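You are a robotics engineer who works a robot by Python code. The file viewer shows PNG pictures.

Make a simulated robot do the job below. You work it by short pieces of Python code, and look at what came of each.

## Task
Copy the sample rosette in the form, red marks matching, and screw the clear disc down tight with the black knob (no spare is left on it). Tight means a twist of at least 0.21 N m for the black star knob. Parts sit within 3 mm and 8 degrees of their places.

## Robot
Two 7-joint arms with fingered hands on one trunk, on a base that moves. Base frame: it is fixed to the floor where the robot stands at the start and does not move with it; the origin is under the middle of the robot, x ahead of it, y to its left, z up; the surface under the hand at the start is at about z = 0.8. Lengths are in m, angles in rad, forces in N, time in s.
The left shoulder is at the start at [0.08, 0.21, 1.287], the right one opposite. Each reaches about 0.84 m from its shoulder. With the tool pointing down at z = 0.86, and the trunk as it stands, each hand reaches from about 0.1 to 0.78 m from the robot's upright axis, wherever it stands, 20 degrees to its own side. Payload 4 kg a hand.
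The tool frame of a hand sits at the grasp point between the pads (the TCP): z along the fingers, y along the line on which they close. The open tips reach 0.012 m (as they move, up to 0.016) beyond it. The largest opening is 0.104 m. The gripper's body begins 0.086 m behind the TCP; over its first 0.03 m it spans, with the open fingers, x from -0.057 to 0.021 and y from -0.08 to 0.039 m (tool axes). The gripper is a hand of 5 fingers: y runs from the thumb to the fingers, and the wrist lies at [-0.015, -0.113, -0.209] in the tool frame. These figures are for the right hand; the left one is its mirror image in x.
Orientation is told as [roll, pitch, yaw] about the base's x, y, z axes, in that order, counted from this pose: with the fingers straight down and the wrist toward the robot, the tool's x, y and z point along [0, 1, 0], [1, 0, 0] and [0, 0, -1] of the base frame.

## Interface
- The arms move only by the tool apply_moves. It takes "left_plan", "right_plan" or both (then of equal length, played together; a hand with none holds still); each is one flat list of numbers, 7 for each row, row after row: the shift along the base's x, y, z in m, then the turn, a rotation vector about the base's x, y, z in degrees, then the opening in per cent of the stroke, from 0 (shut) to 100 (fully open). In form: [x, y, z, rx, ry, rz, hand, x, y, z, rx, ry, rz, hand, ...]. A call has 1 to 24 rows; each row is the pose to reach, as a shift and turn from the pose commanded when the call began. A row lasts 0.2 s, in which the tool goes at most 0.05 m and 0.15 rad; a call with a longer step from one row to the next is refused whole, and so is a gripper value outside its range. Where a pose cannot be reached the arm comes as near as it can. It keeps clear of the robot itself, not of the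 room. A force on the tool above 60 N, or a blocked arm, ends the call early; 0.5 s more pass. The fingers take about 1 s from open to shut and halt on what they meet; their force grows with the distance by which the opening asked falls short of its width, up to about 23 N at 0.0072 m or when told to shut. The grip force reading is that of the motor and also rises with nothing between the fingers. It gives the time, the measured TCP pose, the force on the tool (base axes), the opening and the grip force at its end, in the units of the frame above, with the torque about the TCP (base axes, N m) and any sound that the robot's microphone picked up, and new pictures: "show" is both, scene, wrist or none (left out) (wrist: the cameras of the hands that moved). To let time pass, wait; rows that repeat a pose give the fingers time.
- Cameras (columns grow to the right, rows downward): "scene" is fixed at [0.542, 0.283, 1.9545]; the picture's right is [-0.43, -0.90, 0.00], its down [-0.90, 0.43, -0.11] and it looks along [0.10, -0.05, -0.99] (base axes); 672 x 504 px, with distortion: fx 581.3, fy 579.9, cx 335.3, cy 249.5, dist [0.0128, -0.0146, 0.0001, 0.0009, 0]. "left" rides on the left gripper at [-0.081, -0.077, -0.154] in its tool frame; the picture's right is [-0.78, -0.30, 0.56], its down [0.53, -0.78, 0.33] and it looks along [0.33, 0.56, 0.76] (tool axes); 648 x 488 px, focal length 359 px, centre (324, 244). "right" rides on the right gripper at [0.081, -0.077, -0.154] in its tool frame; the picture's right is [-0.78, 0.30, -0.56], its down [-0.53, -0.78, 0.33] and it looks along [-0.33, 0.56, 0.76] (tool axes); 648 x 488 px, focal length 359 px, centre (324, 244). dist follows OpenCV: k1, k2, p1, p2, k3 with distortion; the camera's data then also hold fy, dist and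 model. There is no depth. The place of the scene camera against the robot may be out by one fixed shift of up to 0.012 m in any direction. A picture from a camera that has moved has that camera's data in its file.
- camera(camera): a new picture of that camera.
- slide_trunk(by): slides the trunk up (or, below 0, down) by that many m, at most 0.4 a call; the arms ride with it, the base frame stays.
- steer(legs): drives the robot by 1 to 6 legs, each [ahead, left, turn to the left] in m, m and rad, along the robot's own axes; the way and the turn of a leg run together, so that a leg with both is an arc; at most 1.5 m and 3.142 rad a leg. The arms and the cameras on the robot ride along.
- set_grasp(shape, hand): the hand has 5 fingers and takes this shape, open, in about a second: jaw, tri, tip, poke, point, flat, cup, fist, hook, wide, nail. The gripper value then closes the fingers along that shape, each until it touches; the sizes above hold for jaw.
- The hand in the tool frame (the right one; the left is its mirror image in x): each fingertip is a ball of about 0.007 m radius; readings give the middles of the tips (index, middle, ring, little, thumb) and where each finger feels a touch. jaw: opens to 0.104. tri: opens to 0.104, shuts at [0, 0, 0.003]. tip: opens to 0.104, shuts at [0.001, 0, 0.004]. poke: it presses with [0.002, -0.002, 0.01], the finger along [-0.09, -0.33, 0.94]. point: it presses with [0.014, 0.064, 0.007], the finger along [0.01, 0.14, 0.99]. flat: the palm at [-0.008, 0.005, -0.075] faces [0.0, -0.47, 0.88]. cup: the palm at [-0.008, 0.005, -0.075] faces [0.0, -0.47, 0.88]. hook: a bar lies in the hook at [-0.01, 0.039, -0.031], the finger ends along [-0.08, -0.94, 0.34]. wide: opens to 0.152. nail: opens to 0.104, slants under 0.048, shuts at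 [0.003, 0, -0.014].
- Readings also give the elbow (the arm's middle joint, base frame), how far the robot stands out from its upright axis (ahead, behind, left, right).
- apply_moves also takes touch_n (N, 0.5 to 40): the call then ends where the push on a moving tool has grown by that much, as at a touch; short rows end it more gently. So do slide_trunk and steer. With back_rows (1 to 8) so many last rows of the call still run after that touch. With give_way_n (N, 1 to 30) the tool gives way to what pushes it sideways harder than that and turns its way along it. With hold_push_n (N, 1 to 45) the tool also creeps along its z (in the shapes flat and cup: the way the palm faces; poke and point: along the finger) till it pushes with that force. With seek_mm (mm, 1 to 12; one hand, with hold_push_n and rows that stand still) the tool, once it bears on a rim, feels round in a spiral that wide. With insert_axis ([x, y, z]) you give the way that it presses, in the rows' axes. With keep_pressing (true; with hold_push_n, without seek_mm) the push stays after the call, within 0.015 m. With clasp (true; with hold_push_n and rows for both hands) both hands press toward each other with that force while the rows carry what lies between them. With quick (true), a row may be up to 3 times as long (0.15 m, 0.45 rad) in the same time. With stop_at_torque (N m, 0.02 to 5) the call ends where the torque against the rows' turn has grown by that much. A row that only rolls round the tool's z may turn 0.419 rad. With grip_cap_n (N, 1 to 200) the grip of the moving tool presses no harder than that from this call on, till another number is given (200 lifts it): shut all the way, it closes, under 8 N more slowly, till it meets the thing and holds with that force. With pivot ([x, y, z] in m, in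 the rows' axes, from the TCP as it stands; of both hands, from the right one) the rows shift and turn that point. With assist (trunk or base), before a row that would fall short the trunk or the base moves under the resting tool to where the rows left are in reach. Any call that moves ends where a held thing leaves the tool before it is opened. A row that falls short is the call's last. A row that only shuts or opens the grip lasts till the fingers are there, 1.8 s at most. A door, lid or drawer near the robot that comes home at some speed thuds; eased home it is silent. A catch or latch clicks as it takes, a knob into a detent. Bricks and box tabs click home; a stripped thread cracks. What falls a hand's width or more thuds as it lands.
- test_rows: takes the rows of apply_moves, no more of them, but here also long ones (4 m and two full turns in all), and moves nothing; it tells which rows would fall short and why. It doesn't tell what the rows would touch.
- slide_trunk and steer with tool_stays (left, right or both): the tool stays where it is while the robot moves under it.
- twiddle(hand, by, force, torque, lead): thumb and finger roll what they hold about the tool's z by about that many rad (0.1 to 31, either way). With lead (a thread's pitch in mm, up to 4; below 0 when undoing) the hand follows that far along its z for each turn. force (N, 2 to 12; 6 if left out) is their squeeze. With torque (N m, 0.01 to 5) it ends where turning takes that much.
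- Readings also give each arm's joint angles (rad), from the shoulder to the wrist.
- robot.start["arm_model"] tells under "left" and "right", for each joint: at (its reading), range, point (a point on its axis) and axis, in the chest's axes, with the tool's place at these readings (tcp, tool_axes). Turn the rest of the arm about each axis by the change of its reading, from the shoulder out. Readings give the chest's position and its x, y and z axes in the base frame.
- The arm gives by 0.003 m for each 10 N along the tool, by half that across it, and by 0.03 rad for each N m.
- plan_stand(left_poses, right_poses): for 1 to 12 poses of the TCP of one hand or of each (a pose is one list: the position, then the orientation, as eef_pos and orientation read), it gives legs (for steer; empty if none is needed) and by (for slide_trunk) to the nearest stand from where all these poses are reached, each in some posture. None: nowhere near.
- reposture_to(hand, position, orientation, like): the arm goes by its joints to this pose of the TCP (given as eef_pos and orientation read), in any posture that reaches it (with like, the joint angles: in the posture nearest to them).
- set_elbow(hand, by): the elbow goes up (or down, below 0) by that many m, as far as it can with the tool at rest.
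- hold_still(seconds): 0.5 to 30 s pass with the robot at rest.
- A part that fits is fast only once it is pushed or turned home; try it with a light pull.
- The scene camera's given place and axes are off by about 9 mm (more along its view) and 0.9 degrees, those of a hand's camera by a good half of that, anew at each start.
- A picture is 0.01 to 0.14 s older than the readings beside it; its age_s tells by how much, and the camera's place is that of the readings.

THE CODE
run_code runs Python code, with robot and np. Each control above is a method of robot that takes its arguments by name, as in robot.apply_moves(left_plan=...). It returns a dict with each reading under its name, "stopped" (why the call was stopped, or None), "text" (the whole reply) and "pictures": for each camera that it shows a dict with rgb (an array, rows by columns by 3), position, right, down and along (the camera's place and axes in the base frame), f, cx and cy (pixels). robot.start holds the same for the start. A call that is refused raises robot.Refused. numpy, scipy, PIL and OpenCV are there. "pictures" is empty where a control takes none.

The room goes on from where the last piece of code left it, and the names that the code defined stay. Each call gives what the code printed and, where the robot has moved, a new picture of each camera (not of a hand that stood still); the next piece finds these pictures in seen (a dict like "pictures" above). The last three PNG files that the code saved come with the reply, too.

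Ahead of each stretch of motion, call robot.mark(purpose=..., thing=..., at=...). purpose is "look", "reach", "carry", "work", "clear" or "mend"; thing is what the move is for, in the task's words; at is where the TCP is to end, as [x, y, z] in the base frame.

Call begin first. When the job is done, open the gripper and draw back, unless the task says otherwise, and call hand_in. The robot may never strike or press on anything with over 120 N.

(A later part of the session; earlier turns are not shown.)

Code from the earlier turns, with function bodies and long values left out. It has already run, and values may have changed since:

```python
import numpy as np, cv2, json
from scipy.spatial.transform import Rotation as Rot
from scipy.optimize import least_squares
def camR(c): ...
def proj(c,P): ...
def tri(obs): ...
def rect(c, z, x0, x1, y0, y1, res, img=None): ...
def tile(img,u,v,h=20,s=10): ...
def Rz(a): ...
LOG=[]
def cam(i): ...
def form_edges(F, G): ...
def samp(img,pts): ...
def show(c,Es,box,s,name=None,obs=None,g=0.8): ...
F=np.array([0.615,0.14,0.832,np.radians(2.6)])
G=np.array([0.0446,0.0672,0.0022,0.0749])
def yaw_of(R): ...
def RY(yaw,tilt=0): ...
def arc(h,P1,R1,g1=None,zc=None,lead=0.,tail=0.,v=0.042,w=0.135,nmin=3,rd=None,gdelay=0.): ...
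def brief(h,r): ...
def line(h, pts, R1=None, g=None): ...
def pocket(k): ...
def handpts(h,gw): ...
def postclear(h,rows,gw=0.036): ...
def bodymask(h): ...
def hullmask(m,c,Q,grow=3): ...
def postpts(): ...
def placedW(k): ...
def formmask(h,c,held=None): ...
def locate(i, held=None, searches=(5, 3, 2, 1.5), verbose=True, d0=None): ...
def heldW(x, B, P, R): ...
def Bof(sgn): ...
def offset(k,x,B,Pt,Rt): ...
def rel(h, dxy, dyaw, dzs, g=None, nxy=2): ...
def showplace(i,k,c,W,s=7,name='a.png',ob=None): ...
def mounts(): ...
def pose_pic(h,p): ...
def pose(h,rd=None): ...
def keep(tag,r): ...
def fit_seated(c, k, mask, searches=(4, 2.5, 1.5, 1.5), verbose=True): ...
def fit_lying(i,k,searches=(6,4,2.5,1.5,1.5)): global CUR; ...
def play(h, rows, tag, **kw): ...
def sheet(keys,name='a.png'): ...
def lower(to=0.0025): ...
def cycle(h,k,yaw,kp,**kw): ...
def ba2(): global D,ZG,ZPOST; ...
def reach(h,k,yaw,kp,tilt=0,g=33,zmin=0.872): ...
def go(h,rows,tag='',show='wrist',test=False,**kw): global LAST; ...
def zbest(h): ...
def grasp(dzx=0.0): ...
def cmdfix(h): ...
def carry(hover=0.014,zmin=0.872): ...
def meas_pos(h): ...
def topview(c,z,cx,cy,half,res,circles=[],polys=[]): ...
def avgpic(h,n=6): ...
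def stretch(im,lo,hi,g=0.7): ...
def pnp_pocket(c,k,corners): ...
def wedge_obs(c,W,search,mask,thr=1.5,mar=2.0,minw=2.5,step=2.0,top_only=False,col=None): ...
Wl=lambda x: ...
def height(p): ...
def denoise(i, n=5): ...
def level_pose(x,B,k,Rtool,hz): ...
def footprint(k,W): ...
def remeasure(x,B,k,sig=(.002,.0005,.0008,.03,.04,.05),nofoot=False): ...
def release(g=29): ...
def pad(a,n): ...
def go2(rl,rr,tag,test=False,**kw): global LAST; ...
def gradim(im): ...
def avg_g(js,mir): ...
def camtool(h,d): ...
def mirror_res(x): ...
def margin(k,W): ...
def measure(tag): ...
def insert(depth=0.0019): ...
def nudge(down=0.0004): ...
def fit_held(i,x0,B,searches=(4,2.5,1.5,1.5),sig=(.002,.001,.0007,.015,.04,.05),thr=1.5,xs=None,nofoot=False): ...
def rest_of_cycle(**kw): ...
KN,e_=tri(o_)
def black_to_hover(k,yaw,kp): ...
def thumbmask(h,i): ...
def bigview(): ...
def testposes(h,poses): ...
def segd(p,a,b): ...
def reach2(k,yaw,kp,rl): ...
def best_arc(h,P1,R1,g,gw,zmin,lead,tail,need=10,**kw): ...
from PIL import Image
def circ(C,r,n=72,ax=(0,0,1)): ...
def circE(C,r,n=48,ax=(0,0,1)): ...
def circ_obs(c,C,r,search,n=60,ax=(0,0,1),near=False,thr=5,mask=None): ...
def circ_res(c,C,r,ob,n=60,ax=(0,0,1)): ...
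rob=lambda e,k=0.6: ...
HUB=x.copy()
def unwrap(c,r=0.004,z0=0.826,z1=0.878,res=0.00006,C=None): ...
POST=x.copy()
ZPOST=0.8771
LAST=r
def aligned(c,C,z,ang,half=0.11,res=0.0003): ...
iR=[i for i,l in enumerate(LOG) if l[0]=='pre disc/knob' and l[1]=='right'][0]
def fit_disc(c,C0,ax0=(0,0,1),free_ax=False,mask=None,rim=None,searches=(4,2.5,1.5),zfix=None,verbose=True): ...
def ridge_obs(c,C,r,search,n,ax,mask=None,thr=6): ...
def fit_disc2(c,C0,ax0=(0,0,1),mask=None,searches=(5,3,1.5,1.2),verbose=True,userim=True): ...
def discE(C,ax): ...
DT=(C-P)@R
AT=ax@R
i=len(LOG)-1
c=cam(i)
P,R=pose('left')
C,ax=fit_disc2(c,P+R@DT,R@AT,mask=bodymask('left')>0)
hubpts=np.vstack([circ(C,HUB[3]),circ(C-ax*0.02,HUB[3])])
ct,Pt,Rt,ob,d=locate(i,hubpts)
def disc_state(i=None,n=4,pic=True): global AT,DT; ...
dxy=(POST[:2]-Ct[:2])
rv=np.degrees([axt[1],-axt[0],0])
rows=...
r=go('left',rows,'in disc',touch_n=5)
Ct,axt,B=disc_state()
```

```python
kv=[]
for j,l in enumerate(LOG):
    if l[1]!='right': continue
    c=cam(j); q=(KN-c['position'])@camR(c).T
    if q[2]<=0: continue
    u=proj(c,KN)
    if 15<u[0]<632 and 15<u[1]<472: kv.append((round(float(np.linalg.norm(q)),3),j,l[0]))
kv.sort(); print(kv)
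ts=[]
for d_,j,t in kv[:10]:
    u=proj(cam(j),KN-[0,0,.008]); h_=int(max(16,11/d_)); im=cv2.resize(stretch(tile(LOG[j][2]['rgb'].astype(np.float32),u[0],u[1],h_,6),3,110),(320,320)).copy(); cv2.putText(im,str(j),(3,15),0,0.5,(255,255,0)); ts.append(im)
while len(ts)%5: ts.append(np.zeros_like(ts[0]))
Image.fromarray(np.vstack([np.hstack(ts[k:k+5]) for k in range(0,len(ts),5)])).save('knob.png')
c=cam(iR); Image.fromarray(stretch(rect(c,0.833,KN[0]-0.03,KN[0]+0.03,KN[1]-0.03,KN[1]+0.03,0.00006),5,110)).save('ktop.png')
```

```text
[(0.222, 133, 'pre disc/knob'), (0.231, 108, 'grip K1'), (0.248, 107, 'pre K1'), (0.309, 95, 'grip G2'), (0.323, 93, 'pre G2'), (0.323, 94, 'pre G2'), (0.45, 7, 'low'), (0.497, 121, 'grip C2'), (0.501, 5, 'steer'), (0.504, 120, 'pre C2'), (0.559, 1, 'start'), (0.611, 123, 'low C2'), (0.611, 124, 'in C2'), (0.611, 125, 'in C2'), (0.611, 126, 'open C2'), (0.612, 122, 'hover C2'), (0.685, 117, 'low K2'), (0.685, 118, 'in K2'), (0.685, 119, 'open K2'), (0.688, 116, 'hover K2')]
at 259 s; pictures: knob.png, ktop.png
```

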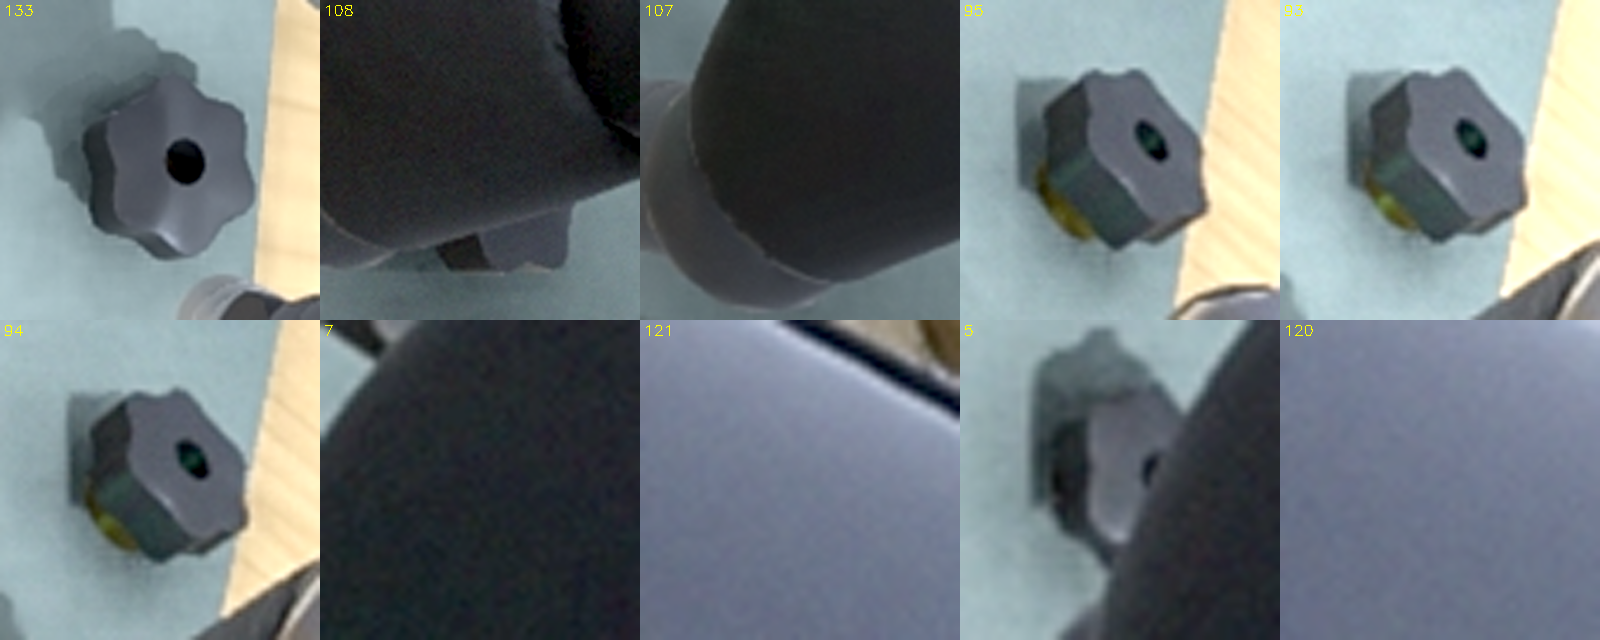

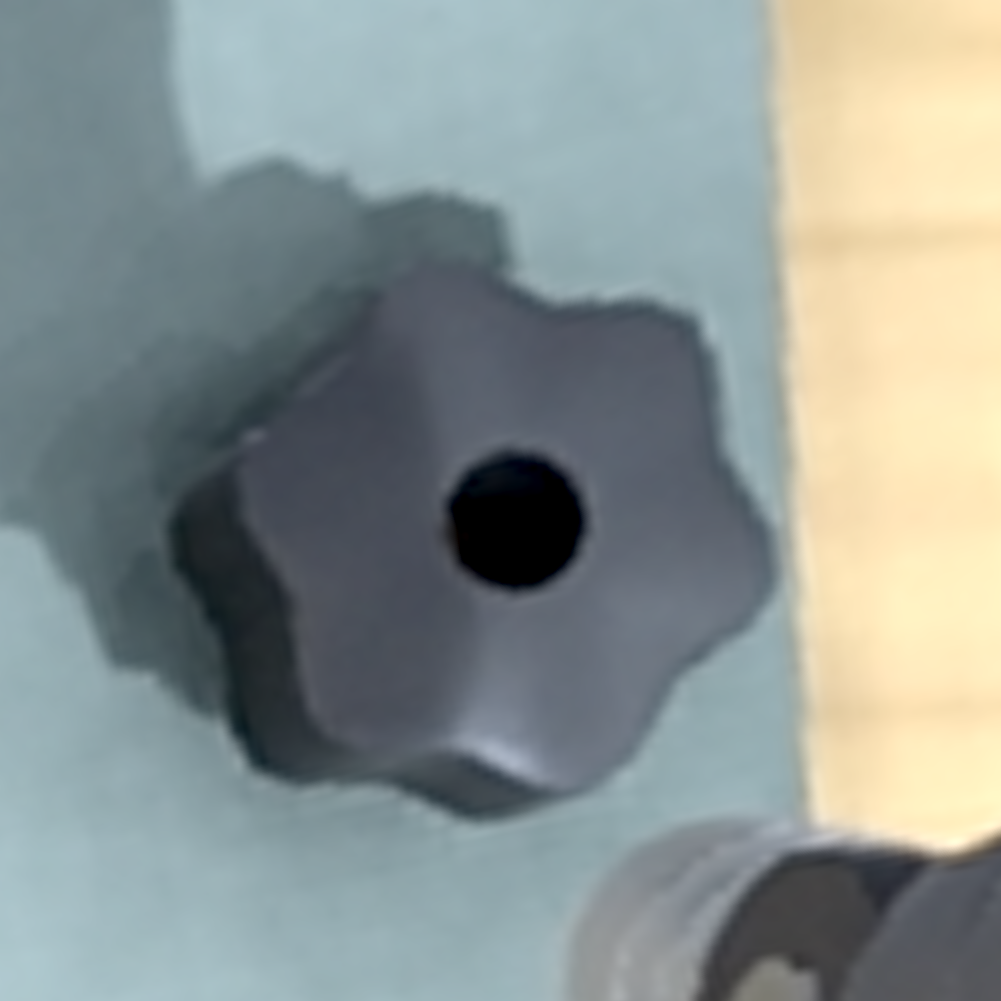

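```python
def curve_obs(c,Q,search,sel=None,thr=2.0,mask=None):
    img=cv2.GaussianBlur(c['rgb'].astype(np.float32),(0,0),0.5); uv=proj(c,Q); t=np.roll(uv,-1,0)-np.roll(uv,1,0); t/=np.linalg.norm(t,axis=1,keepdims=True); nn=np.c_[t[:,1],-t[:,0]]
    ss=np.arange(-search-1,search+1.01,0.25); out=[]; H,W=img.shape[:2]
    for j in range(len(Q)):
        m=uv[j]
        if (sel is not None and not sel[j]) or not(5<m[0]<W-6 and 5<m[1]<H-6) or (mask is not None and mask[int(round(m[1])),int(round(m[0]))]): continue
        pr=samp(img,m+ss[:,None,None]*nn[j]+np.array([-.5,0,.5])[None,:,None]*t[j]).mean(1); g=np.linalg.norm(pr[4:]-pr[:-4],axis=1)/1.732; sm=ss[2:-2]
        pk=[i for i in range(1,len(g)-1) if g[i]>=g[i-1] and g[i]>g[i+1] and g[i]>thr]
        if not pk: continue
        i=max(pk,key=lambda i:g[i]*np.exp(-0.5*(sm[i]/search)**2)); a,b=max(0,i-3),min(len(g),i+4); w=np.clip(g[a:b]-0.6*g[i],0,None); d=(w*sm[a:b]).sum()/w.sum()
        out.append((j,*(m+d*nn[j]),*nn[j]))
    return np.array(out).reshape(-1,5)
def curve_res(c,Q,ob): return np.zeros(0) if len(ob)==0 else ((ob[:,1:3]-proj(c,Q)[ob[:,0].astype(int)])*ob[:,3:5]).sum(1)
def knob_curves(C,Rk,S):
    # S: r0,a,b,dome,body height,hole radius,collar radius,total height
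    th=np.arange(96)*2*np.pi/96; r=S[0]+S[1]*np.cos(6*th)+S[2]*np.cos(12*th); o=np.c_[r*np.cos(th),r*np.sin(th),0*th]; t2=th[::4]; t3=th[::2]; cc=lambda t,r,z:np.c_[r*np.cos(t),r*np.sin(t),0*t+z]
    return [q@Rk.T+C for q in (o-[0,0,S[3]],cc(t2,S[5],0),o-[0,0,S[4]],cc(t3,S[6],-S[7]))]
def knob_sel(c,C,Rk,S):
    Qs=knob_curves(C,Rk,S); out=[None,None]; cl=(c['position']-C)@Rk
    for k in (2,3):
        q=(Qs[k]-C)@Rk; t=np.roll(q,-1,0)-np.roll(q,1,0); n=np.c_[t[:,1],-t[:,0]]; n/=np.linalg.norm(n,axis=1,keepdims=True); v=(cl-q)[:,:2]; v/=np.linalg.norm(v,axis=1,keepdims=True); s=(n*v).sum(1)>0.45
        if k==3:
            lam=(-S[4]-q[:,2])/(cl[2]-q[:,2]); p=q+lam[:,None]*(cl-q); th=np.arctan2(p[:,1],p[:,0]); s&=np.hypot(p[:,0],p[:,1])>S[0]+S[1]*np.cos(6*th)+0.0012
        out.append(s)
    return out
def knobE(C,Rk,S): return [(np.stack([q,np.roll(q,-1,0)],1),col) for q,col in zip(knob_curves(C,Rk,S),[(0,255,255),(0,255,255),(255,0,255),(255,255,0)])]
kviews=[133,94,95]; x=np.r_[0.7593,-0.3398,0.833,np.radians(16),0.0148,0.0012,0,0.0005,0.013,0.0042,0.011,0.021]
hs={133:(185,162),94:(193,139),95:(192,140)}; ob=[]
for j,(a,b) in hs.items():
    d_=[k for k in kv if k[1]==j][0][0]; h_=int(max(16,11/d_)); u=np.round(proj(cam(j),KN-[0,0,.008])); ob.append((cam(j),u-h_+(np.array([a,b])+.5)*2*h_/320-.5))
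X,e=tri(ob); print(X,e); x[:3]=X; sh=np.zeros((3,3))
for s in (3,2,1.5,1.2):
    O=[]
    for k,j in enumerate(kviews):
        c=cam(j); C=x[:3]+sh[k]; O.append([curve_obs(c,Q,s,sl) for Q,sl in zip(knob_curves(C,Rz(x[3]),x[4:]),knob_sel(c,C,Rz(x[3]),x[4:]))])
    def f(y):
        o=[]
        for k,j in enumerate(kviews):
            d=y[12+3*k:15+3*k]; o+=[rob(curve_res(cam(j),Q,ob),0.5) for Q,ob in zip(knob_curves(y[:3]+d,Rz(y[3]),y[4:12]),O[k])]+[d/0.0007]
        return np.concatenate(o)
    y=least_squares(f,np.r_[x,sh.ravel()],x_scale=1e-3).x; x=y[:12]; sh=y[12:].reshape(3,3); print(np.round(x[:3],4),np.degrees(x[3]).round(1),np.round(x[4:]*1e3,2),np.round(sh*1e3,1).tolist())
KS=x[4:].copy(); KC=x[:3]+sh[0]; KA=x[3]
ts=[]
for k,j in enumerate(kviews):
    c=dict(cam(j)); c['rgb']=stretch(c['rgb'].astype(np.float32),3,110); C=x[:3]+sh[k]; u=np.round(proj(c,C-[0,0,.008])); ts.append(show(c,knobE(C,Rz(KA),KS),(u[0]-40,u[1]-40,u[0]+40,u[1]+40),7,g=1))
Image.fromarray(np.hstack(ts)).save('knob.png')
```

```text
[ 0.75880752 -0.33849637  0.83431079] [array([-0.9, -0.3]), array([-0.1,  0.2]), array([0.8, 0.2])]
[ 0.7592 -0.3387  0.8338] 18.3 [15.29  1.19  0.02  0.96 11.05  4.08  9.1  19.49] [[-0.1, -0.7, 0.1], [0.1, 0.1, 0.2], [-0.0, 0.6, -0.3]]
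[ 0.7592 -0.3388  0.8337] 18.3 [15.28  1.28  0.    0.96 10.99  4.1   8.56 19.89] [[-0.1, -0.7, 0.0], [0.2, 0.1, 0.2], [-0.1, 0.6, -0.3]]
[ 0.7592 -0.3388  0.8338] 18.3 [15.28  1.28  0.    0.95 10.98  4.1   8.64 19.82] [[-0.1, -0.7, 0.0], [0.2, 0.1, 0.2], [-0.1, 0.6, -0.3]]
[ 0.7592 -0.3388  0.8338] 18.3 [15.27  1.28  0.    0.95 10.98  4.1   8.62 19.84] [[-0.1, -0.7, 0.0], [0.2, 0.1, 0.2], [-0.1, 0.6, -0.3]]
at 259 s; pictures: knob.png
```

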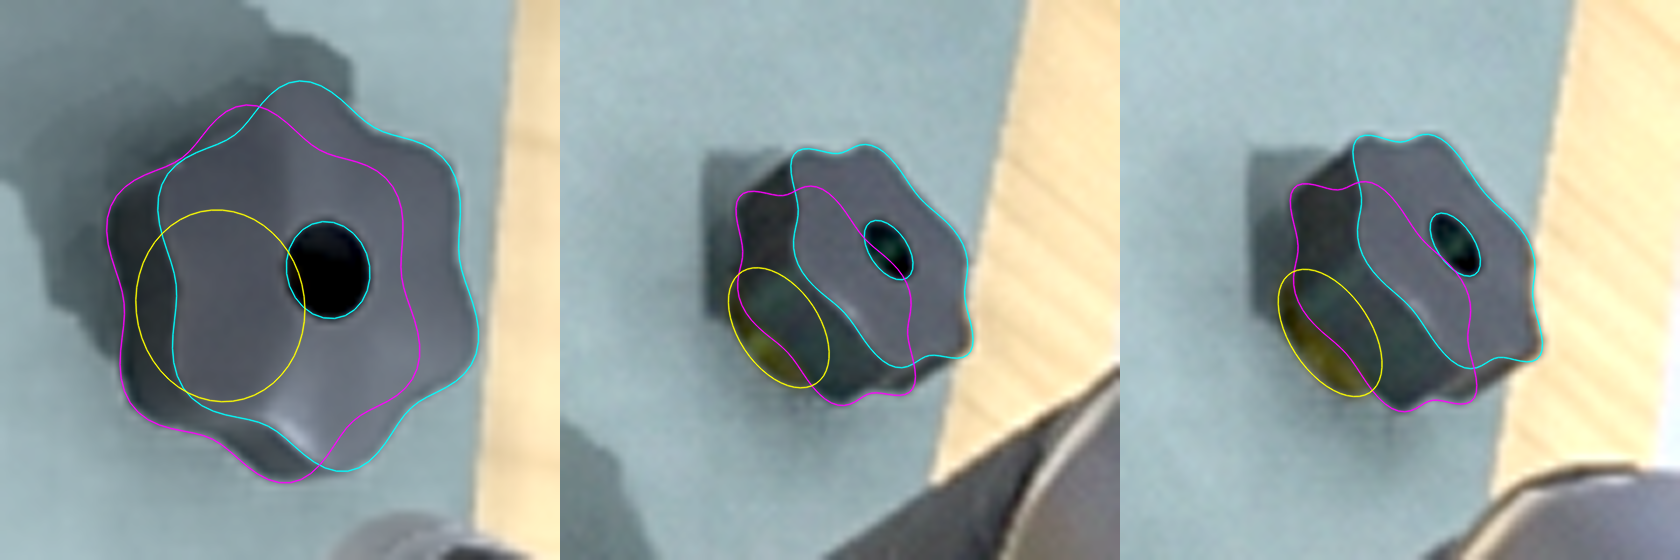

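```python
def fit_knob(c,C0,R0,mask=None,searches=(3,2,1.5,1.2),tilt=0.1,verbose=True,thr=2.0):
    x=np.zeros(6); un=lambda y:(C0+y[:3],Rot.from_rotvec(y[3:]).as_matrix()@R0)
    for s in searches:
        C,Rk=un(x); O=[curve_obs(c,Q,s,sl,thr=thr,mask=mask) for Q,sl in zip(knob_curves(C,Rk,KS),knob_sel(c,C,Rk,KS))]
        f=lambda y:np.concatenate([rob(curve_res(c,Q,ob),max(0.4,s/4)) for Q,ob in zip(knob_curves(*un(y),KS),O)]+[y[3:5]/tilt,y[:3]/0.02])
        x=least_squares(f,x,x_scale=1e-3).x
    C,Rk=un(x); e=np.concatenate([curve_res(c,Q,ob) for Q,ob in zip(knob_curves(C,Rk,KS),O)])
    if verbose: print(' knob fit',np.round(C,4),'ang',round(np.degrees(np.arctan2(Rk[1,0],Rk[0,0]))%60,1),'tilt',np.round(np.degrees(Rk[:2,2]),1),'n',[len(o) for o in O],'med',np.median(abs(e)).round(2),'inl',np.mean(abs(e)<0.6).round(2))
    return C,Rk
def showknob(c,C,Rk,name='knob.png',hi=120,h=55,s=8,extra=[]):
    c=dict(c); c['rgb']=stretch(c['rgb'].astype(np.float32),3,hi); u=np.round(proj(c,C-[0,0,.008])); return show(c,knobE(C,Rk,KS)+extra,(u[0]-h,u[1]-h,u[0]+h,u[1]+h),s,name,g=1)
def snap(h,tag,n=5):
    r=robot.camera(camera=h); LAST['pic_'+h]=r['pictures'][h]; keep(tag,r); denoise(len(LOG)-1,n); return len(LOG)-1
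j=snap('right','pre knob'); P,R=pose('right'); KC,KR=fit_knob(cam(j),KC,Rz(KA),tilt=1e-4); print('knob-TCP',np.round((KC-P)*1e3,1),P,yaw_of(R))
def viewfrom(h,P1,R1,X):
    i=[k for k,l in enumerate(LOG) if l[1]==h][-1]; c=cam(i); P0,R0=pose(h,LOG[i][3]); return proj(c,P0+R0@(R1.T@(np.array(X)-P1)))
for yw in (-25,-35,-45,-55):
    for p in ([0.57,0.36,0.90],[0.60,0.33,0.90],[0.56,0.32,0.90]): print(yw,p,np.round(viewfrom('left',np.array(p),RY(yw),[POST[0],POST[1],0.88])))
```

```text
knob fit [ 0.7599 -0.3385  0.8335] ang 18.5 tilt [-0.  0.] n [82, 24, 29, 0] med 0.1 inl 0.94
knob-TCP [ -0.9   1.9 -34.3] [ 0.76082753 -0.34040786  0.86776213] -12.784219763934505
-25 [0.57, 0.36, 0.9] [512. -20.]
-25 [0.6, 0.33, 0.9] [530.  29.]
-25 [0.56, 0.32, 0.9] [457.  36.]
-35 [0.57, 0.36, 0.9] [450.  -8.]
-35 [0.6, 0.33, 0.9] [473.  30.]
-35 [0.56, 0.32, 0.9] [409.  45.]
-45 [0.57, 0.36, 0.9] [396.  10.]
-45 [0.6, 0.33, 0.9] [423.  38.]
-45 [0.56, 0.32, 0.9] [367.  59.]
-55 [0.57, 0.36, 0.9] [350.  32.]
-55 [0.6, 0.33, 0.9] [378.  51.]
-55 [0.56, 0.32, 0.9] [329.  77.]
at 259 s; pictures: none, as the robot has not moved
```

```python
PK=np.array([0.60,0.355,0.925]); RK=RY(-42); print(np.round(viewfrom('left',PK,RK,[POST[0],POST[1],0.88])))
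robot.mark(purpose='clear',thing='clear disc',at=[float(v) for v in PK])
r=go('left',[[0,0,0,0,0,0,46]],'open disc',show=None); LAST.pop('pic_left',None)
rowsL=arc('left',PK,RK,46,zc=0.925,lead=2.6,tail=0,v=0.04,nmin=11); print(np.round(rowsL[:,:3],3).tolist())
# pinch middle of the right hand lies 0.6 mm toward the thumb
dxy=(KC-P)[:2]-(R@[0.0002,-0.0006,0])[:2]; dz=(KC[2]-0.006+0.0035)-P[2]; print(dxy,dz)
rowsR=rel('right',dxy,1.2,[dz*0.3,dz*0.65,dz*0.9,dz,dz],nxy=1); rowsR[:,6]=[47,45,44,44,44]
rowsR=np.vstack([rowsR]+[np.r_[rowsR[-1,:6],0]]*(len(rowsL)-5))
robot.mark(purpose='reach',thing='black knob',at=[float(KC[0]),float(KC[1]),0.831])
r=go2(rowsL,rowsR,'grip knob',grip_cap_n=14)
print({k:v for k,v in r.items() if k.startswith('right') and ('touch' in k or 'tips' in k or 'force' in k)})
```

```text
[460.  32.]
left t 261.1 stop None pos [0.6115, 0.141, 0.8565] ori [ -0.4  -1.1 -24.9] F [-0.3, 0.3, 0.4] w 0.0476 gf 0.0
[[0.0, 0.0, 0.017], [0.0, 0.0, 0.048], [-0.0, 0.001, 0.068], [-0.001, 0.016, 0.068], [-0.002, 0.046, 0.068], [-0.004, 0.08, 0.068], [-0.005, 0.114, 0.068], [-0.007, 0.148, 0.068], [-0.008, 0.182, 0.068], [-0.009, 0.206, 0.068], [-0.01, 0.214, 0.068]]
[-0.0004026   0.00159557] -0.03678778625544521
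left t 264.5 stop None pos [0.6003, 0.3573, 0.9219] ori [  0.1   0.1 -42.1] F [-0.5, -1.2, -0.5] w 0.0476 gf 0.0
right t 264.5 stop None pos [0.7611, -0.3393, 0.8333] ori [ -0.1   0.1 -11.8] F [-0.1, 0.3, 0.1] w 0.0197 gf 14.1
{'right_contact_force': [-0.1, 0.3, 0.1], 'right_finger_force': 14.1, 'right_fingertips': [[0.0, 0.018, 0.0044], [-0.0095, -0.0033, -0.0584], [-0.0252, -0.0054, -0.0651], [-0.0369, -0.0055, -0.0696], [0.0008, -0.0212, 0.0036]], 'right_touch': [[0.0005, 0.0127, 0.0038], None, None, None, [0.0008, -0.0162, 0.0031]]}
at 265 s; pictures: scene, right, left
```

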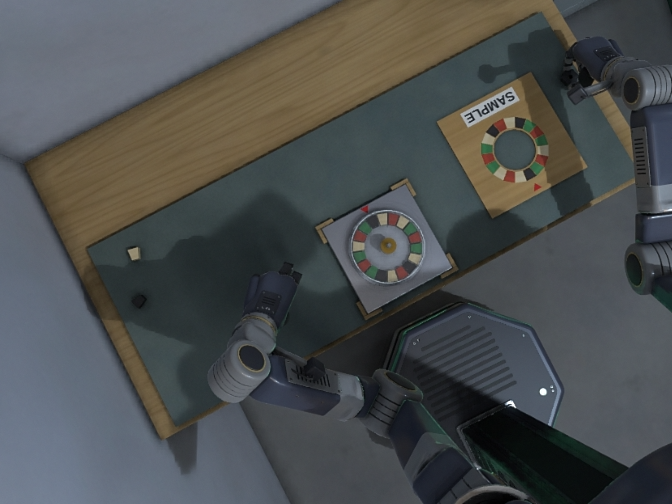

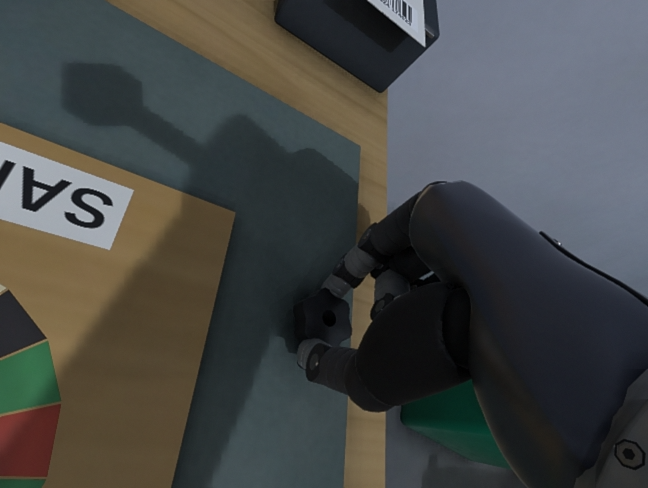

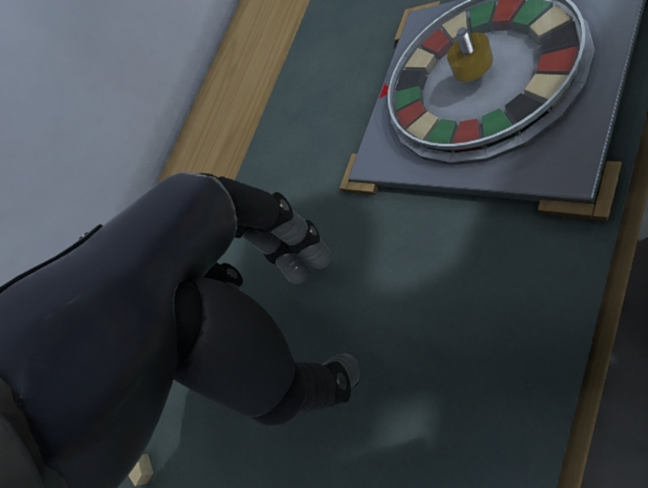

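```python
jR=[k for k,l in enumerate(LOG) if l[0]=='grip knob' and l[1]=='right'][0]; jL=[k for k,l in enumerate(LOG) if l[0]=='grip knob' and l[1]=='left'][0]
denoise(jR,8); denoise(jL,6); P,R=pose('right'); c=cam(jR)
def tipmask(h,c,rd,rad=0.0085):
    P,R=pose(h,rd); m=np.zeros((488,648),np.uint8); tips=np.array(rd[h+'_fingertips'])
    for k,sg in ((0,1),(4,-1)):
        for off in ([0,0,0],[0,sg*0.006,-0.012]) if k==4 else ():
            X=P+R@(tips[k]+off); u=proj(c,X); cv2.circle(m,tuple(np.round(u).astype(int)),int(rad*c['f']/((X-c['position'])@c['along'])),1,-1)
    return m>0
KC,KR=fit_knob(c,KC,KR,mask=tipmask('right',c,LOG[jR][3]),searches=(4,3,2,1.5,1.2),thr=1.5); KT=(KC-P)@R; KRT=R.T@KR; print('knob in tool',np.round(KT*1e3,1))
showknob(c,KC,KR,hi=90)
ct,Pt,Rt,ob,d=locate(jL,np.vstack([circ([POST[0],POST[1],0.857],HUB[3]),circ([POST[0],POST[1],0.837],HUB[3])]))
Cd,axd=fit_disc2(ct,np.array([POST[0],POST[1],0.857])); print(np.round((Cd-POST[:3])*1e3,1))
show(ct,discE(Cd,axd)+[(circE(POST[:3],0.003),(0,255,0))],(370,0,620,190),5,'hub.png',ob);
```

```text
knob fit [ 0.7592 -0.3371  0.8335] ang 15.8 tilt [-0.3 -0.2] n [76, 24, 17, 0] med 0.2 inl 0.9
knob in tool [ 0.  -2.7 -2.5]
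 form fit n 92 med 0.06 inl 0.96 tool seen-read mm [0.3 0.  0.7] deg [ 0.02 -0.04 -0.  ]
 disc fit [0.6099 0.1415 0.8573] tilt [ 0.17 -0.  ] [(47, 0.16), (19, 0.34), (26, 0.15), (89, 0.1)]
[  0.9  -1.1 -19.8]
at 265 s; pictures: knob.png, hub.png
```

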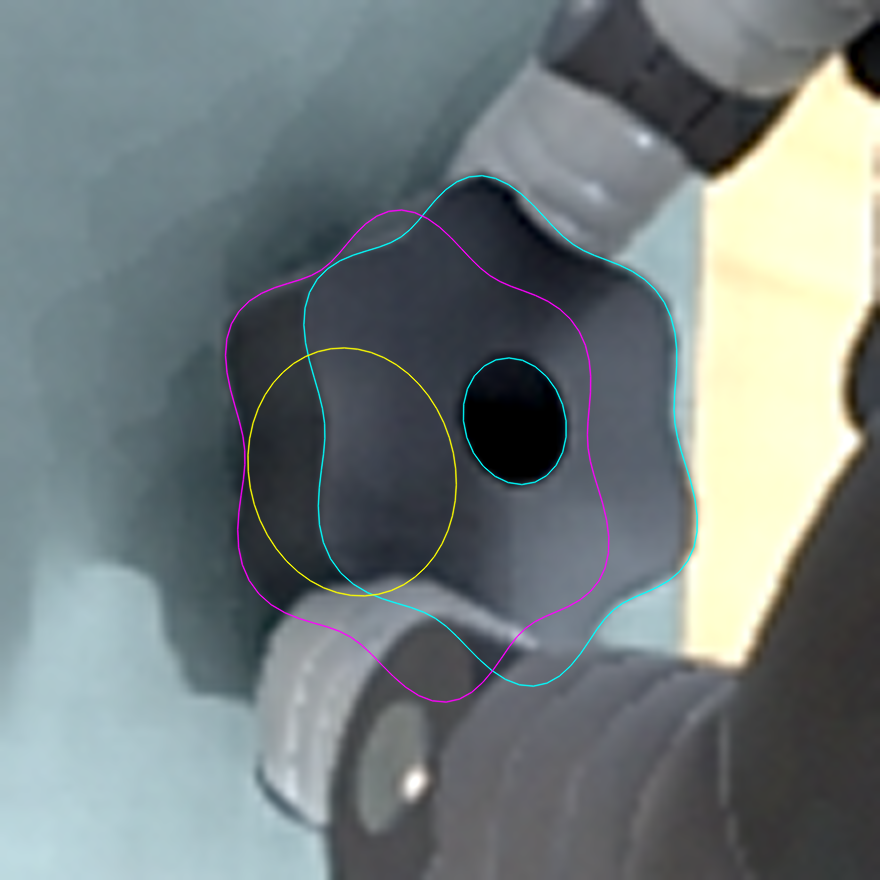

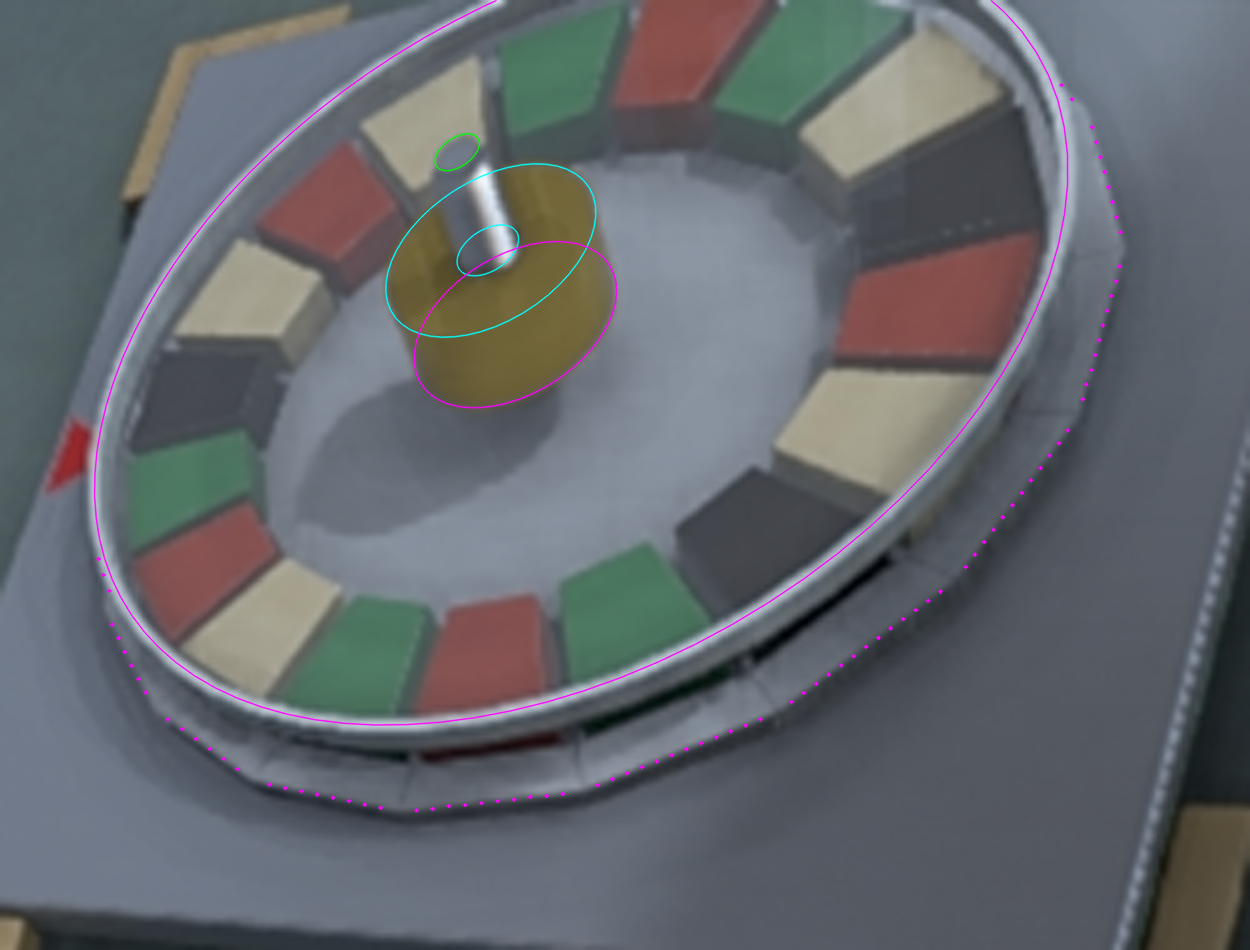

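```python
HK=0.0215
R1=RY(50); tgt=np.array([POST[0],POST[1],ZPOST+0.008+HK])-R1@KT; print(tgt)
robot.mark(purpose='carry',thing='black knob',at=[float(POST[0]),float(POST[1]),0.894])
rows=arc('right',tgt,R1,0,zc=0.916,lead=1.3,tail=0.5,v=0.044,nmin=14); print(len(rows),np.round(rows[:,:3],3).tolist())
r=play('right',rows,'hover knob')
print({k:v for k,v in r.items() if k.startswith('right') and ('touch' in k or 'tips' in k or 'force' in k or 'allow' in k)})
def knob_state(i=None,n=6,pic=True,searches=(3,2,1.5,1.2),C0=None,R0=None,hi=130):
    global KT,KRT,KC,KR
    i=len(LOG)-1 if i is None else i; denoise(i,n); c=cam(i); rd=LOG[i][3]; P,R=pose('right',rd); mk=tipmask('right',c,rd)
    held=np.vstack([circ([POST[0],POST[1],0.8413],0.074),circ([POST[0],POST[1],0.8373],0.074)])
    ct,Pt,Rt,ob,d=locate(i,None)
    KC,KR=fit_knob(ct,Pt+Rt@KT if C0 is None else C0,Rt@KRT if R0 is None else R0,mask=mk,searches=searches,thr=1.5); KT=(KC-Pt)@Rt; KRT=Rt.T@KR; B=KC-KR[:,2]*HK
    print('knob in tool',np.round(KT*1e3,1),'| bottom - post top mm',np.round((B-POST[:3])*1e3,2),'top',np.round((KC-POST[:3])*1e3,2),'| TCP - post',np.round((Pt-POST[:3])*1e3,1))
    if pic: showknob(ct,KC,KR,hi=hi,h=60,s=7,extra=[(circE(POST[:3],0.003),(0,255,0)),(circE(Cd,HUB[3]),(0,255,0))])
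    return ct,Pt,Rt,B
ct,Pt,Rt,B=knob_state()
```

```text
[0.61076667 0.14466734 0.90406092]
18 [[0.0, 0.0, 0.014], [-0.001, 0.002, 0.045], [-0.004, 0.014, 0.075], [-0.011, 0.036, 0.085], [-0.021, 0.067, 0.085], [-0.033, 0.106, 0.085], [-0.046, 0.146, 0.085], [-0.058, 0.186, 0.085], [-0.071, 0.225, 0.085], [-0.083, 0.265, 0.085], [-0.095, 0.305, 0.085], [-0.108, 0.344, 0.085], [-0.12, 0.384, 0.085], [-0.132, 0.422, 0.085], [-0.142, 0.452, 0.085], [-0.148, 0.471, 0.084], [-0.151, 0.481, 0.077], [-0.151, 0.482, 0.073]]
right t 269.2 stop None pos [0.61, 0.143, 0.9052] ori [ 0.1 -0.2 49.8] F [0.7, -0.3, 0.4] w 0.0196 gf 13.7
{'right_contact_force': [0.7, -0.3, 0.4], 'right_finger_force': 13.7, 'right_fingertips': [[0.0002, 0.0164, 0.0039], [-0.009, -0.0015, -0.0586], [-0.0251, -0.0042, -0.0656], [-0.0366, -0.0047, -0.07], [0.0008, -0.0212, 0.0036]], 'right_touch': [[-0.0004, 0.0127, 0.004], None, None, None, [-0.0001, -0.016, 0.0027]], "right joints allow a turn about the tool's z of": [2.793, -2.094]}
 form fit n 124 med 0.11 inl 0.89 tool seen-read mm [ 0.2  0.  -0.7] deg [-0.07  0.    0.03]
 knob fit [0.6083 0.1415 0.9059] ang 18.3 tilt [0.1 0.6] n [75, 24, 18, 0] med 0.18 inl 0.92
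knob in tool [-0.3 -2.3 -1.5] | bottom - post top mm [-0.7  -1.31  7.32] top [-0.67 -1.08 28.82] | TCP - post [ 0.6  0.8 27.4]
at 269 s; pictures: scene, right, knob.png
```

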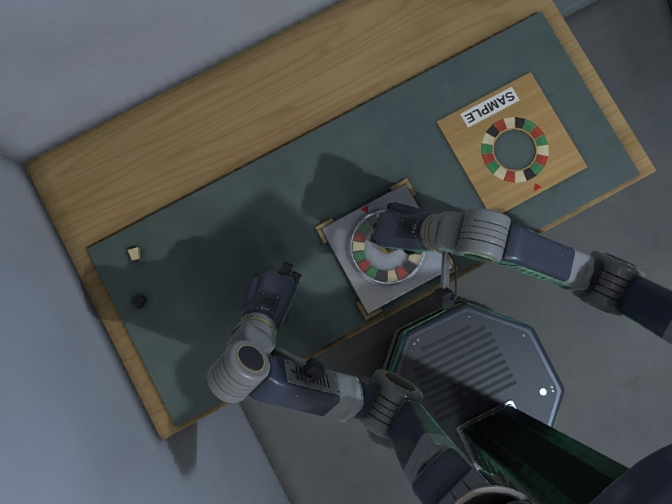

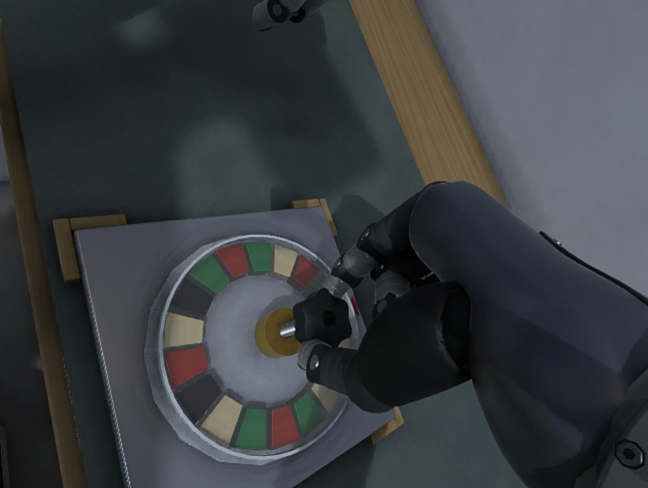

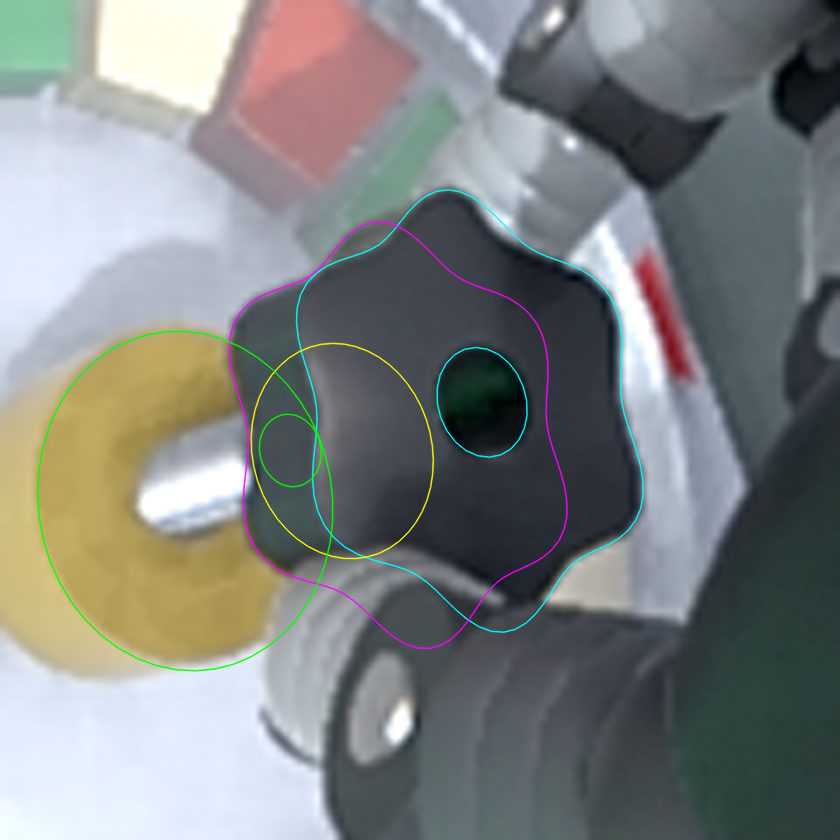

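```python
iRk=len(LOG)-1
jl=snap('left','side knob',6)
hubm=np.vstack([circ([POST[0],POST[1],0.91],0.03),circ([POST[0],POST[1],0.837],HUB[3])])
cl,_,_,ob,dL=locate(jl,hubm)
show(cl,knobE(KC,KR,KS)+[(circE(POST[:3],0.003),(0,255,0)),(circE(Cd,HUB[3]),(0,255,0))],(400,0,530,100),9,'side.png',g=0.6);
```

```text
form fit n 92 med 0.06 inl 0.96 tool seen-read mm [-0.1 -0.1 -0.5] deg [ 0.05  0.   -0.03]
at 269 s; pictures: side.png
```

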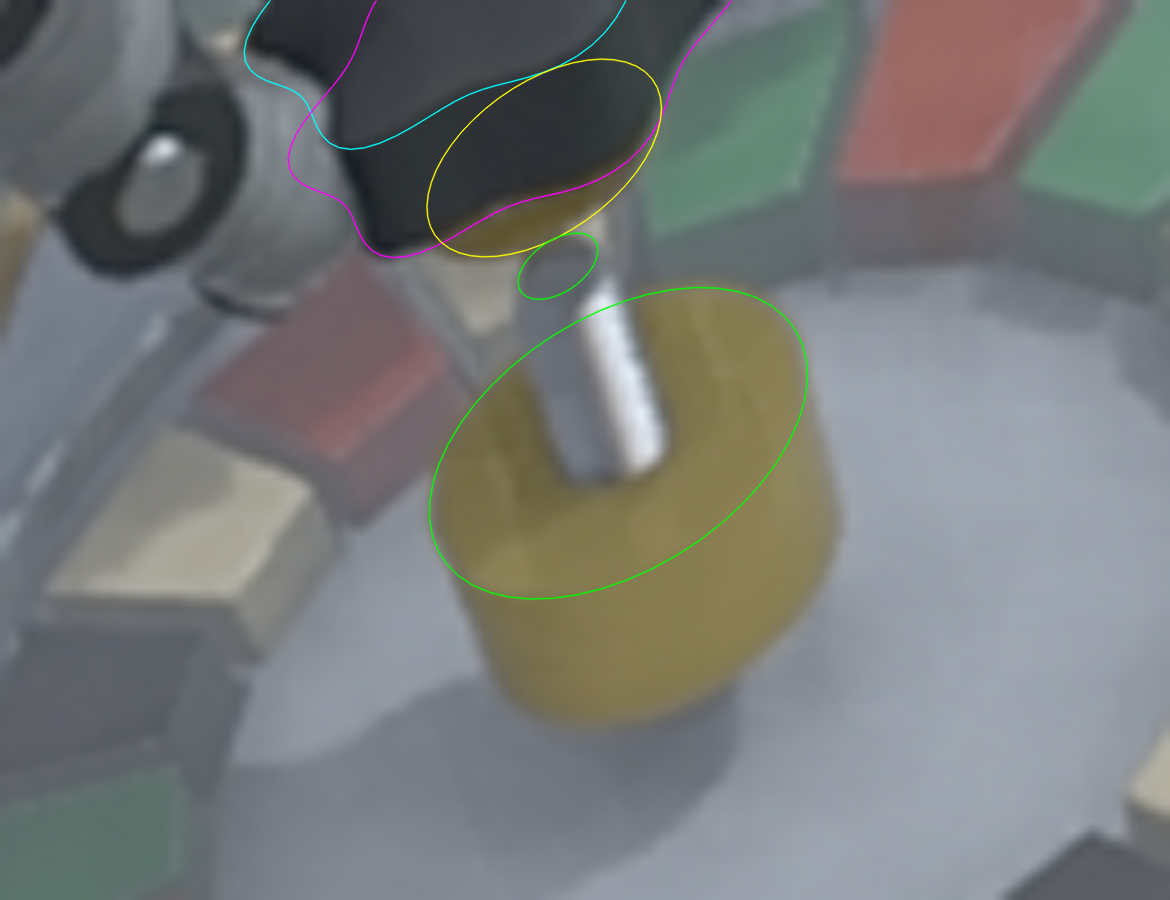

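```python
def knob_two(searches=(3,2,1.5,1.2),C0=None,R0=None,pic=True,tag='knob',newR=False,hi=130):
    # joint fit of the knob in the right and the parked left camera
    global KT,KRT,KC,KR
    if newR or LOG[-1][1]!='right': i=snap('right',tag,6)
    else: i=len(LOG)-1; denoise(i,6)
    j=snap('left',tag,6); rd=LOG[i][3]
    cr,Pt,Rt,_,_=locate(i,None,verbose=False); cl=locate(j,hubm,verbose=False)[0]; mk=tipmask('right',cam(i),rd)
    P,R=pose('right',rd); ml=np.zeros((488,648),np.uint8); tips=np.array(rd['right_fingertips'])
    for k,sg in ((0,1),(4,-1)):
        for off in ([0,0,0],[0,sg*0.004,-0.01],[0,sg*0.008,-0.02]):
            X=Pt+Rt@(tips[k]+off)
            if np.linalg.norm(X-cl['position'])<np.linalg.norm(KC-cl['position'])+0.004: cv2.circle(ml,tuple(np.round(proj(cl,X)).astype(int)),int(0.0085*cl['f']/((X-cl['position'])@cl['along'])),1,-1)
    C0=Pt+Rt@KT if C0 is None else C0; R0=Rt@KRT if R0 is None else R0
    x=np.zeros(6); un=lambda y:(C0+y[:3],Rot.from_rotvec(y[3:]).as_matrix()@R0); V=[(cr,mk),(cl,ml>0)]
    for s in searches:
        C,Rk=un(x); O=[[curve_obs(c,Q,s,sl,thr=1.5,mask=m) for Q,sl in zip(knob_curves(C,Rk,KS),knob_sel(c,C,Rk,KS))] for c,m in V]
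        f=lambda y:np.concatenate([rob(curve_res(c,Q,ob),max(0.4,s/4)) for (c,m),o in zip(V,O) for Q,ob in zip(knob_curves(*un(y),KS),o)]+[y[3:5]/0.1])
        x=least_squares(f,x,x_scale=1e-3).x
    KC,KR=un(x); KT=(KC-Pt)@Rt; KRT=Rt.T@KR; B=KC-KR[:,2]*HK; es=[np.concatenate([curve_res(c,Q,ob) for Q,ob in zip(knob_curves(KC,KR,KS),o)]) for (c,m),o in zip(V,O)]
    print('knob ang',round(np.degrees(np.arctan2(KR[1,0],KR[0,0]))%60,1),'tilt',np.round(np.degrees(KR[:2,2]),1),'fit',[(len(e),float(np.median(abs(e)).round(2))) for e in es if len(e)],'in tool',np.round(KT*1e3,1))
    print(' bottom - post top mm',np.round((B-POST[:3])*1e3,2),'top',np.round((KC-POST[:3])*1e3,2),'gap to hub',round((B[2]-Cd[2])*1e3,1),'| TCP - post',np.round((Pt-POST[:3])*1e3,1))
    if pic:
        a=showknob(cr,KC,KR,None,hi=hi,h=55,s=7); u=proj(cl,POST[:3]); b=show(cl,knobE(KC,KR,KS),(u[0]-55,0,u[0]+55,110),7,g=0.6)
        Image.fromarray(np.hstack([a,b]).astype(np.uint8)).save('knob.png')
    return Pt,Rt,B
rows=np.array([np.r_[0.0007,0.0011,dz,0.4,0,0,0] for dz in (-0.003,-0.0055)])
r=go('right',rows,'low knob'); Pt,Rt,B=knob_two()
```

```text
right t 270.0 stop None pos [0.6102, 0.1427, 0.8994] ori [ 0.2 -0.1 49.8] F [-0.4, 0.5, -1.0] w 0.0193 gf 14.1
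knob ang 17.6 tilt [-0.  -1.2] fit [(121, 0.23), (74, 0.22)] in tool [-0.  -2.1 -1.5]
 bottom - post top mm [-0.76 -0.01  1.17] top [-0.76 -0.46 22.67] gap to hub 21.0 | TCP - post [ 0.6  1.1 21.2]
at 270 s; pictures: scene, right, knob.png
```

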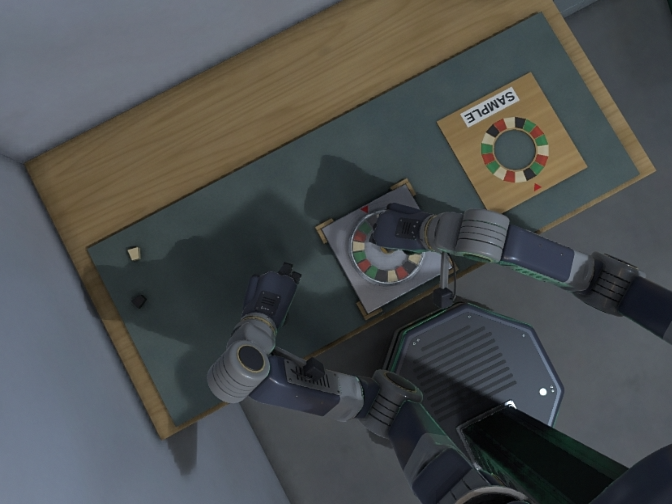

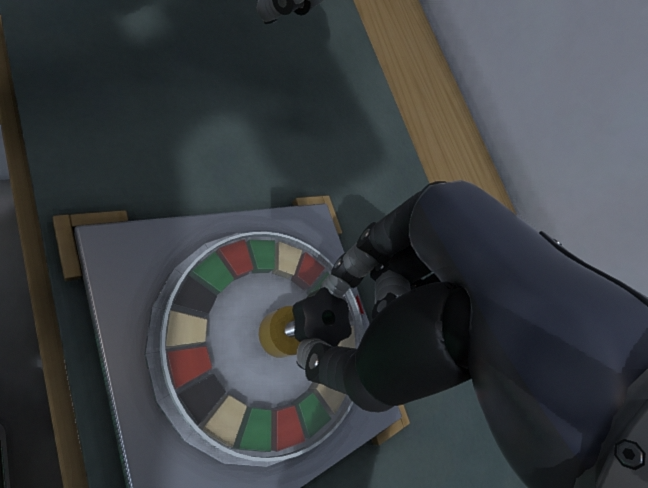

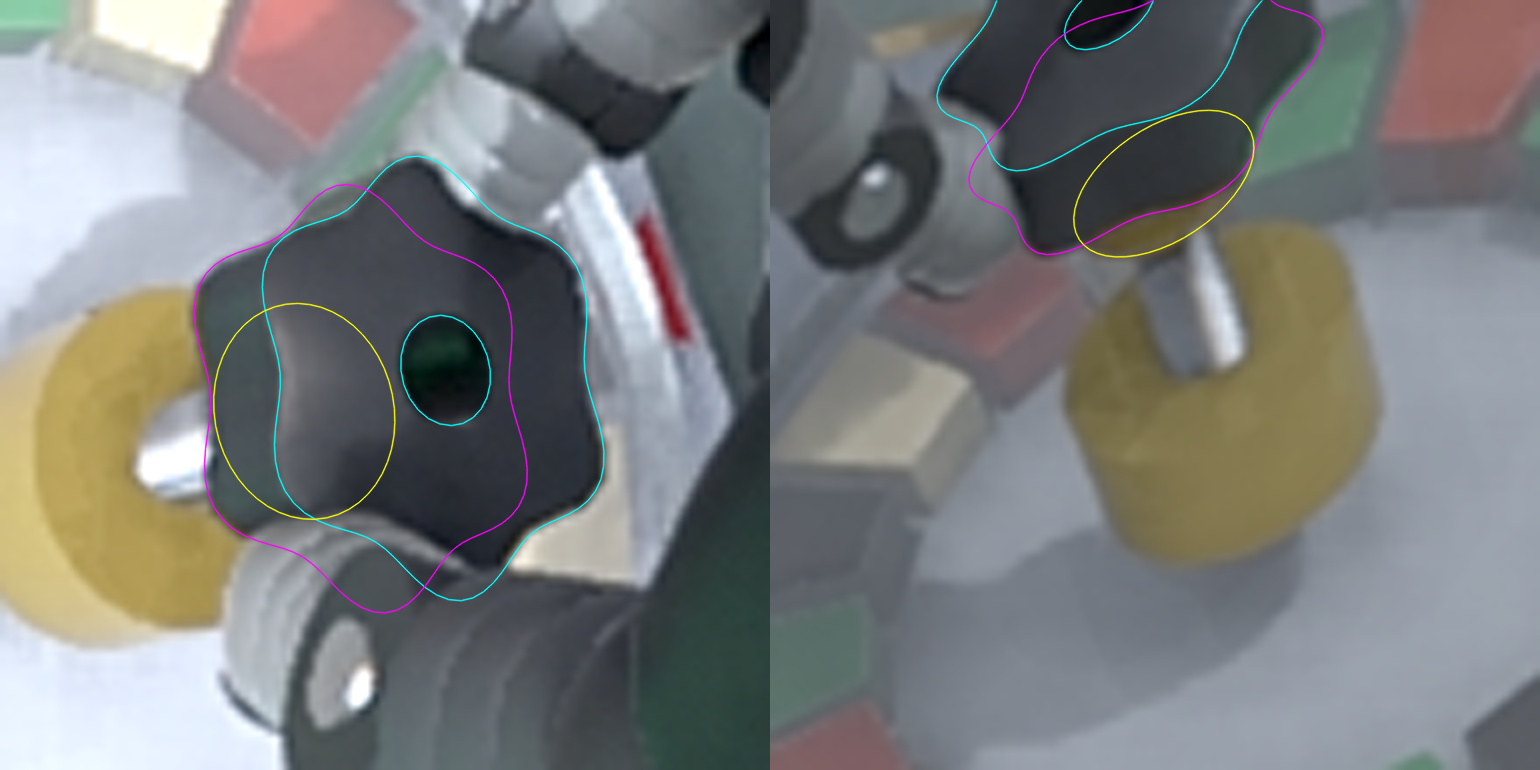

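```python
rows=np.array([np.r_[0.0007,0.0002,-dz,0,0,0,0] for dz in np.r_[0.0005,np.arange(0.0015,0.0125,0.001)]])
r=go('right',rows,'on knob',touch_n=4); print(r['text'][:300]); Pt,Rt,B=knob_two()
print({k:v for k,v in r.items() if k.startswith('right') and ('touch' in k or 'force' in k or 'torque' in k)})
```

```text
right t 272.9 stop None pos [0.6112, 0.1443, 0.8875] ori [ 0.1 -0.1 49.8] F [0.2, -0.8, -1.1] w 0.0191 gf 13.8
t: 272.9
left_eef_pos: [0.5994, 0.3586, 0.923]
left_orientation: [-0.001, 0.0, -0.73]
left_contact_force: [0.6, -0.5, 0.7]
left_ft_torque: [0.0, 0.03, -0.03]
left_grip_width: 0.0476
left_finger_force: 0.1
left_shape: tri
left_fingertips: [[-0.0088, 0.0309, 0.0037], [0.0082, 0.0308, 0.0044], [0.0253,
knob ang 17.1 tilt [ 0.5 -0.5] fit [(119, 0.22), (135, 0.27)] in tool [-0.  -2.  -1.6]
 bottom - post top mm [  0.13   0.92 -10.14] top [ 0.32  0.74 11.36] gap to hub 9.7 | TCP - post [1.6 2.3 9.8]
{'right_contact_force': [0.2, -0.8, -1.1], 'right_ft_torque': [-0.01, 0.02, -0.02], 'right_finger_force': 13.8, 'right_touch': [[0.0005, 0.0129, 0.0039], None, None, None, [0.0009, -0.0162, 0.0029]]}
at 273 s; pictures: scene, right, knob.png
```

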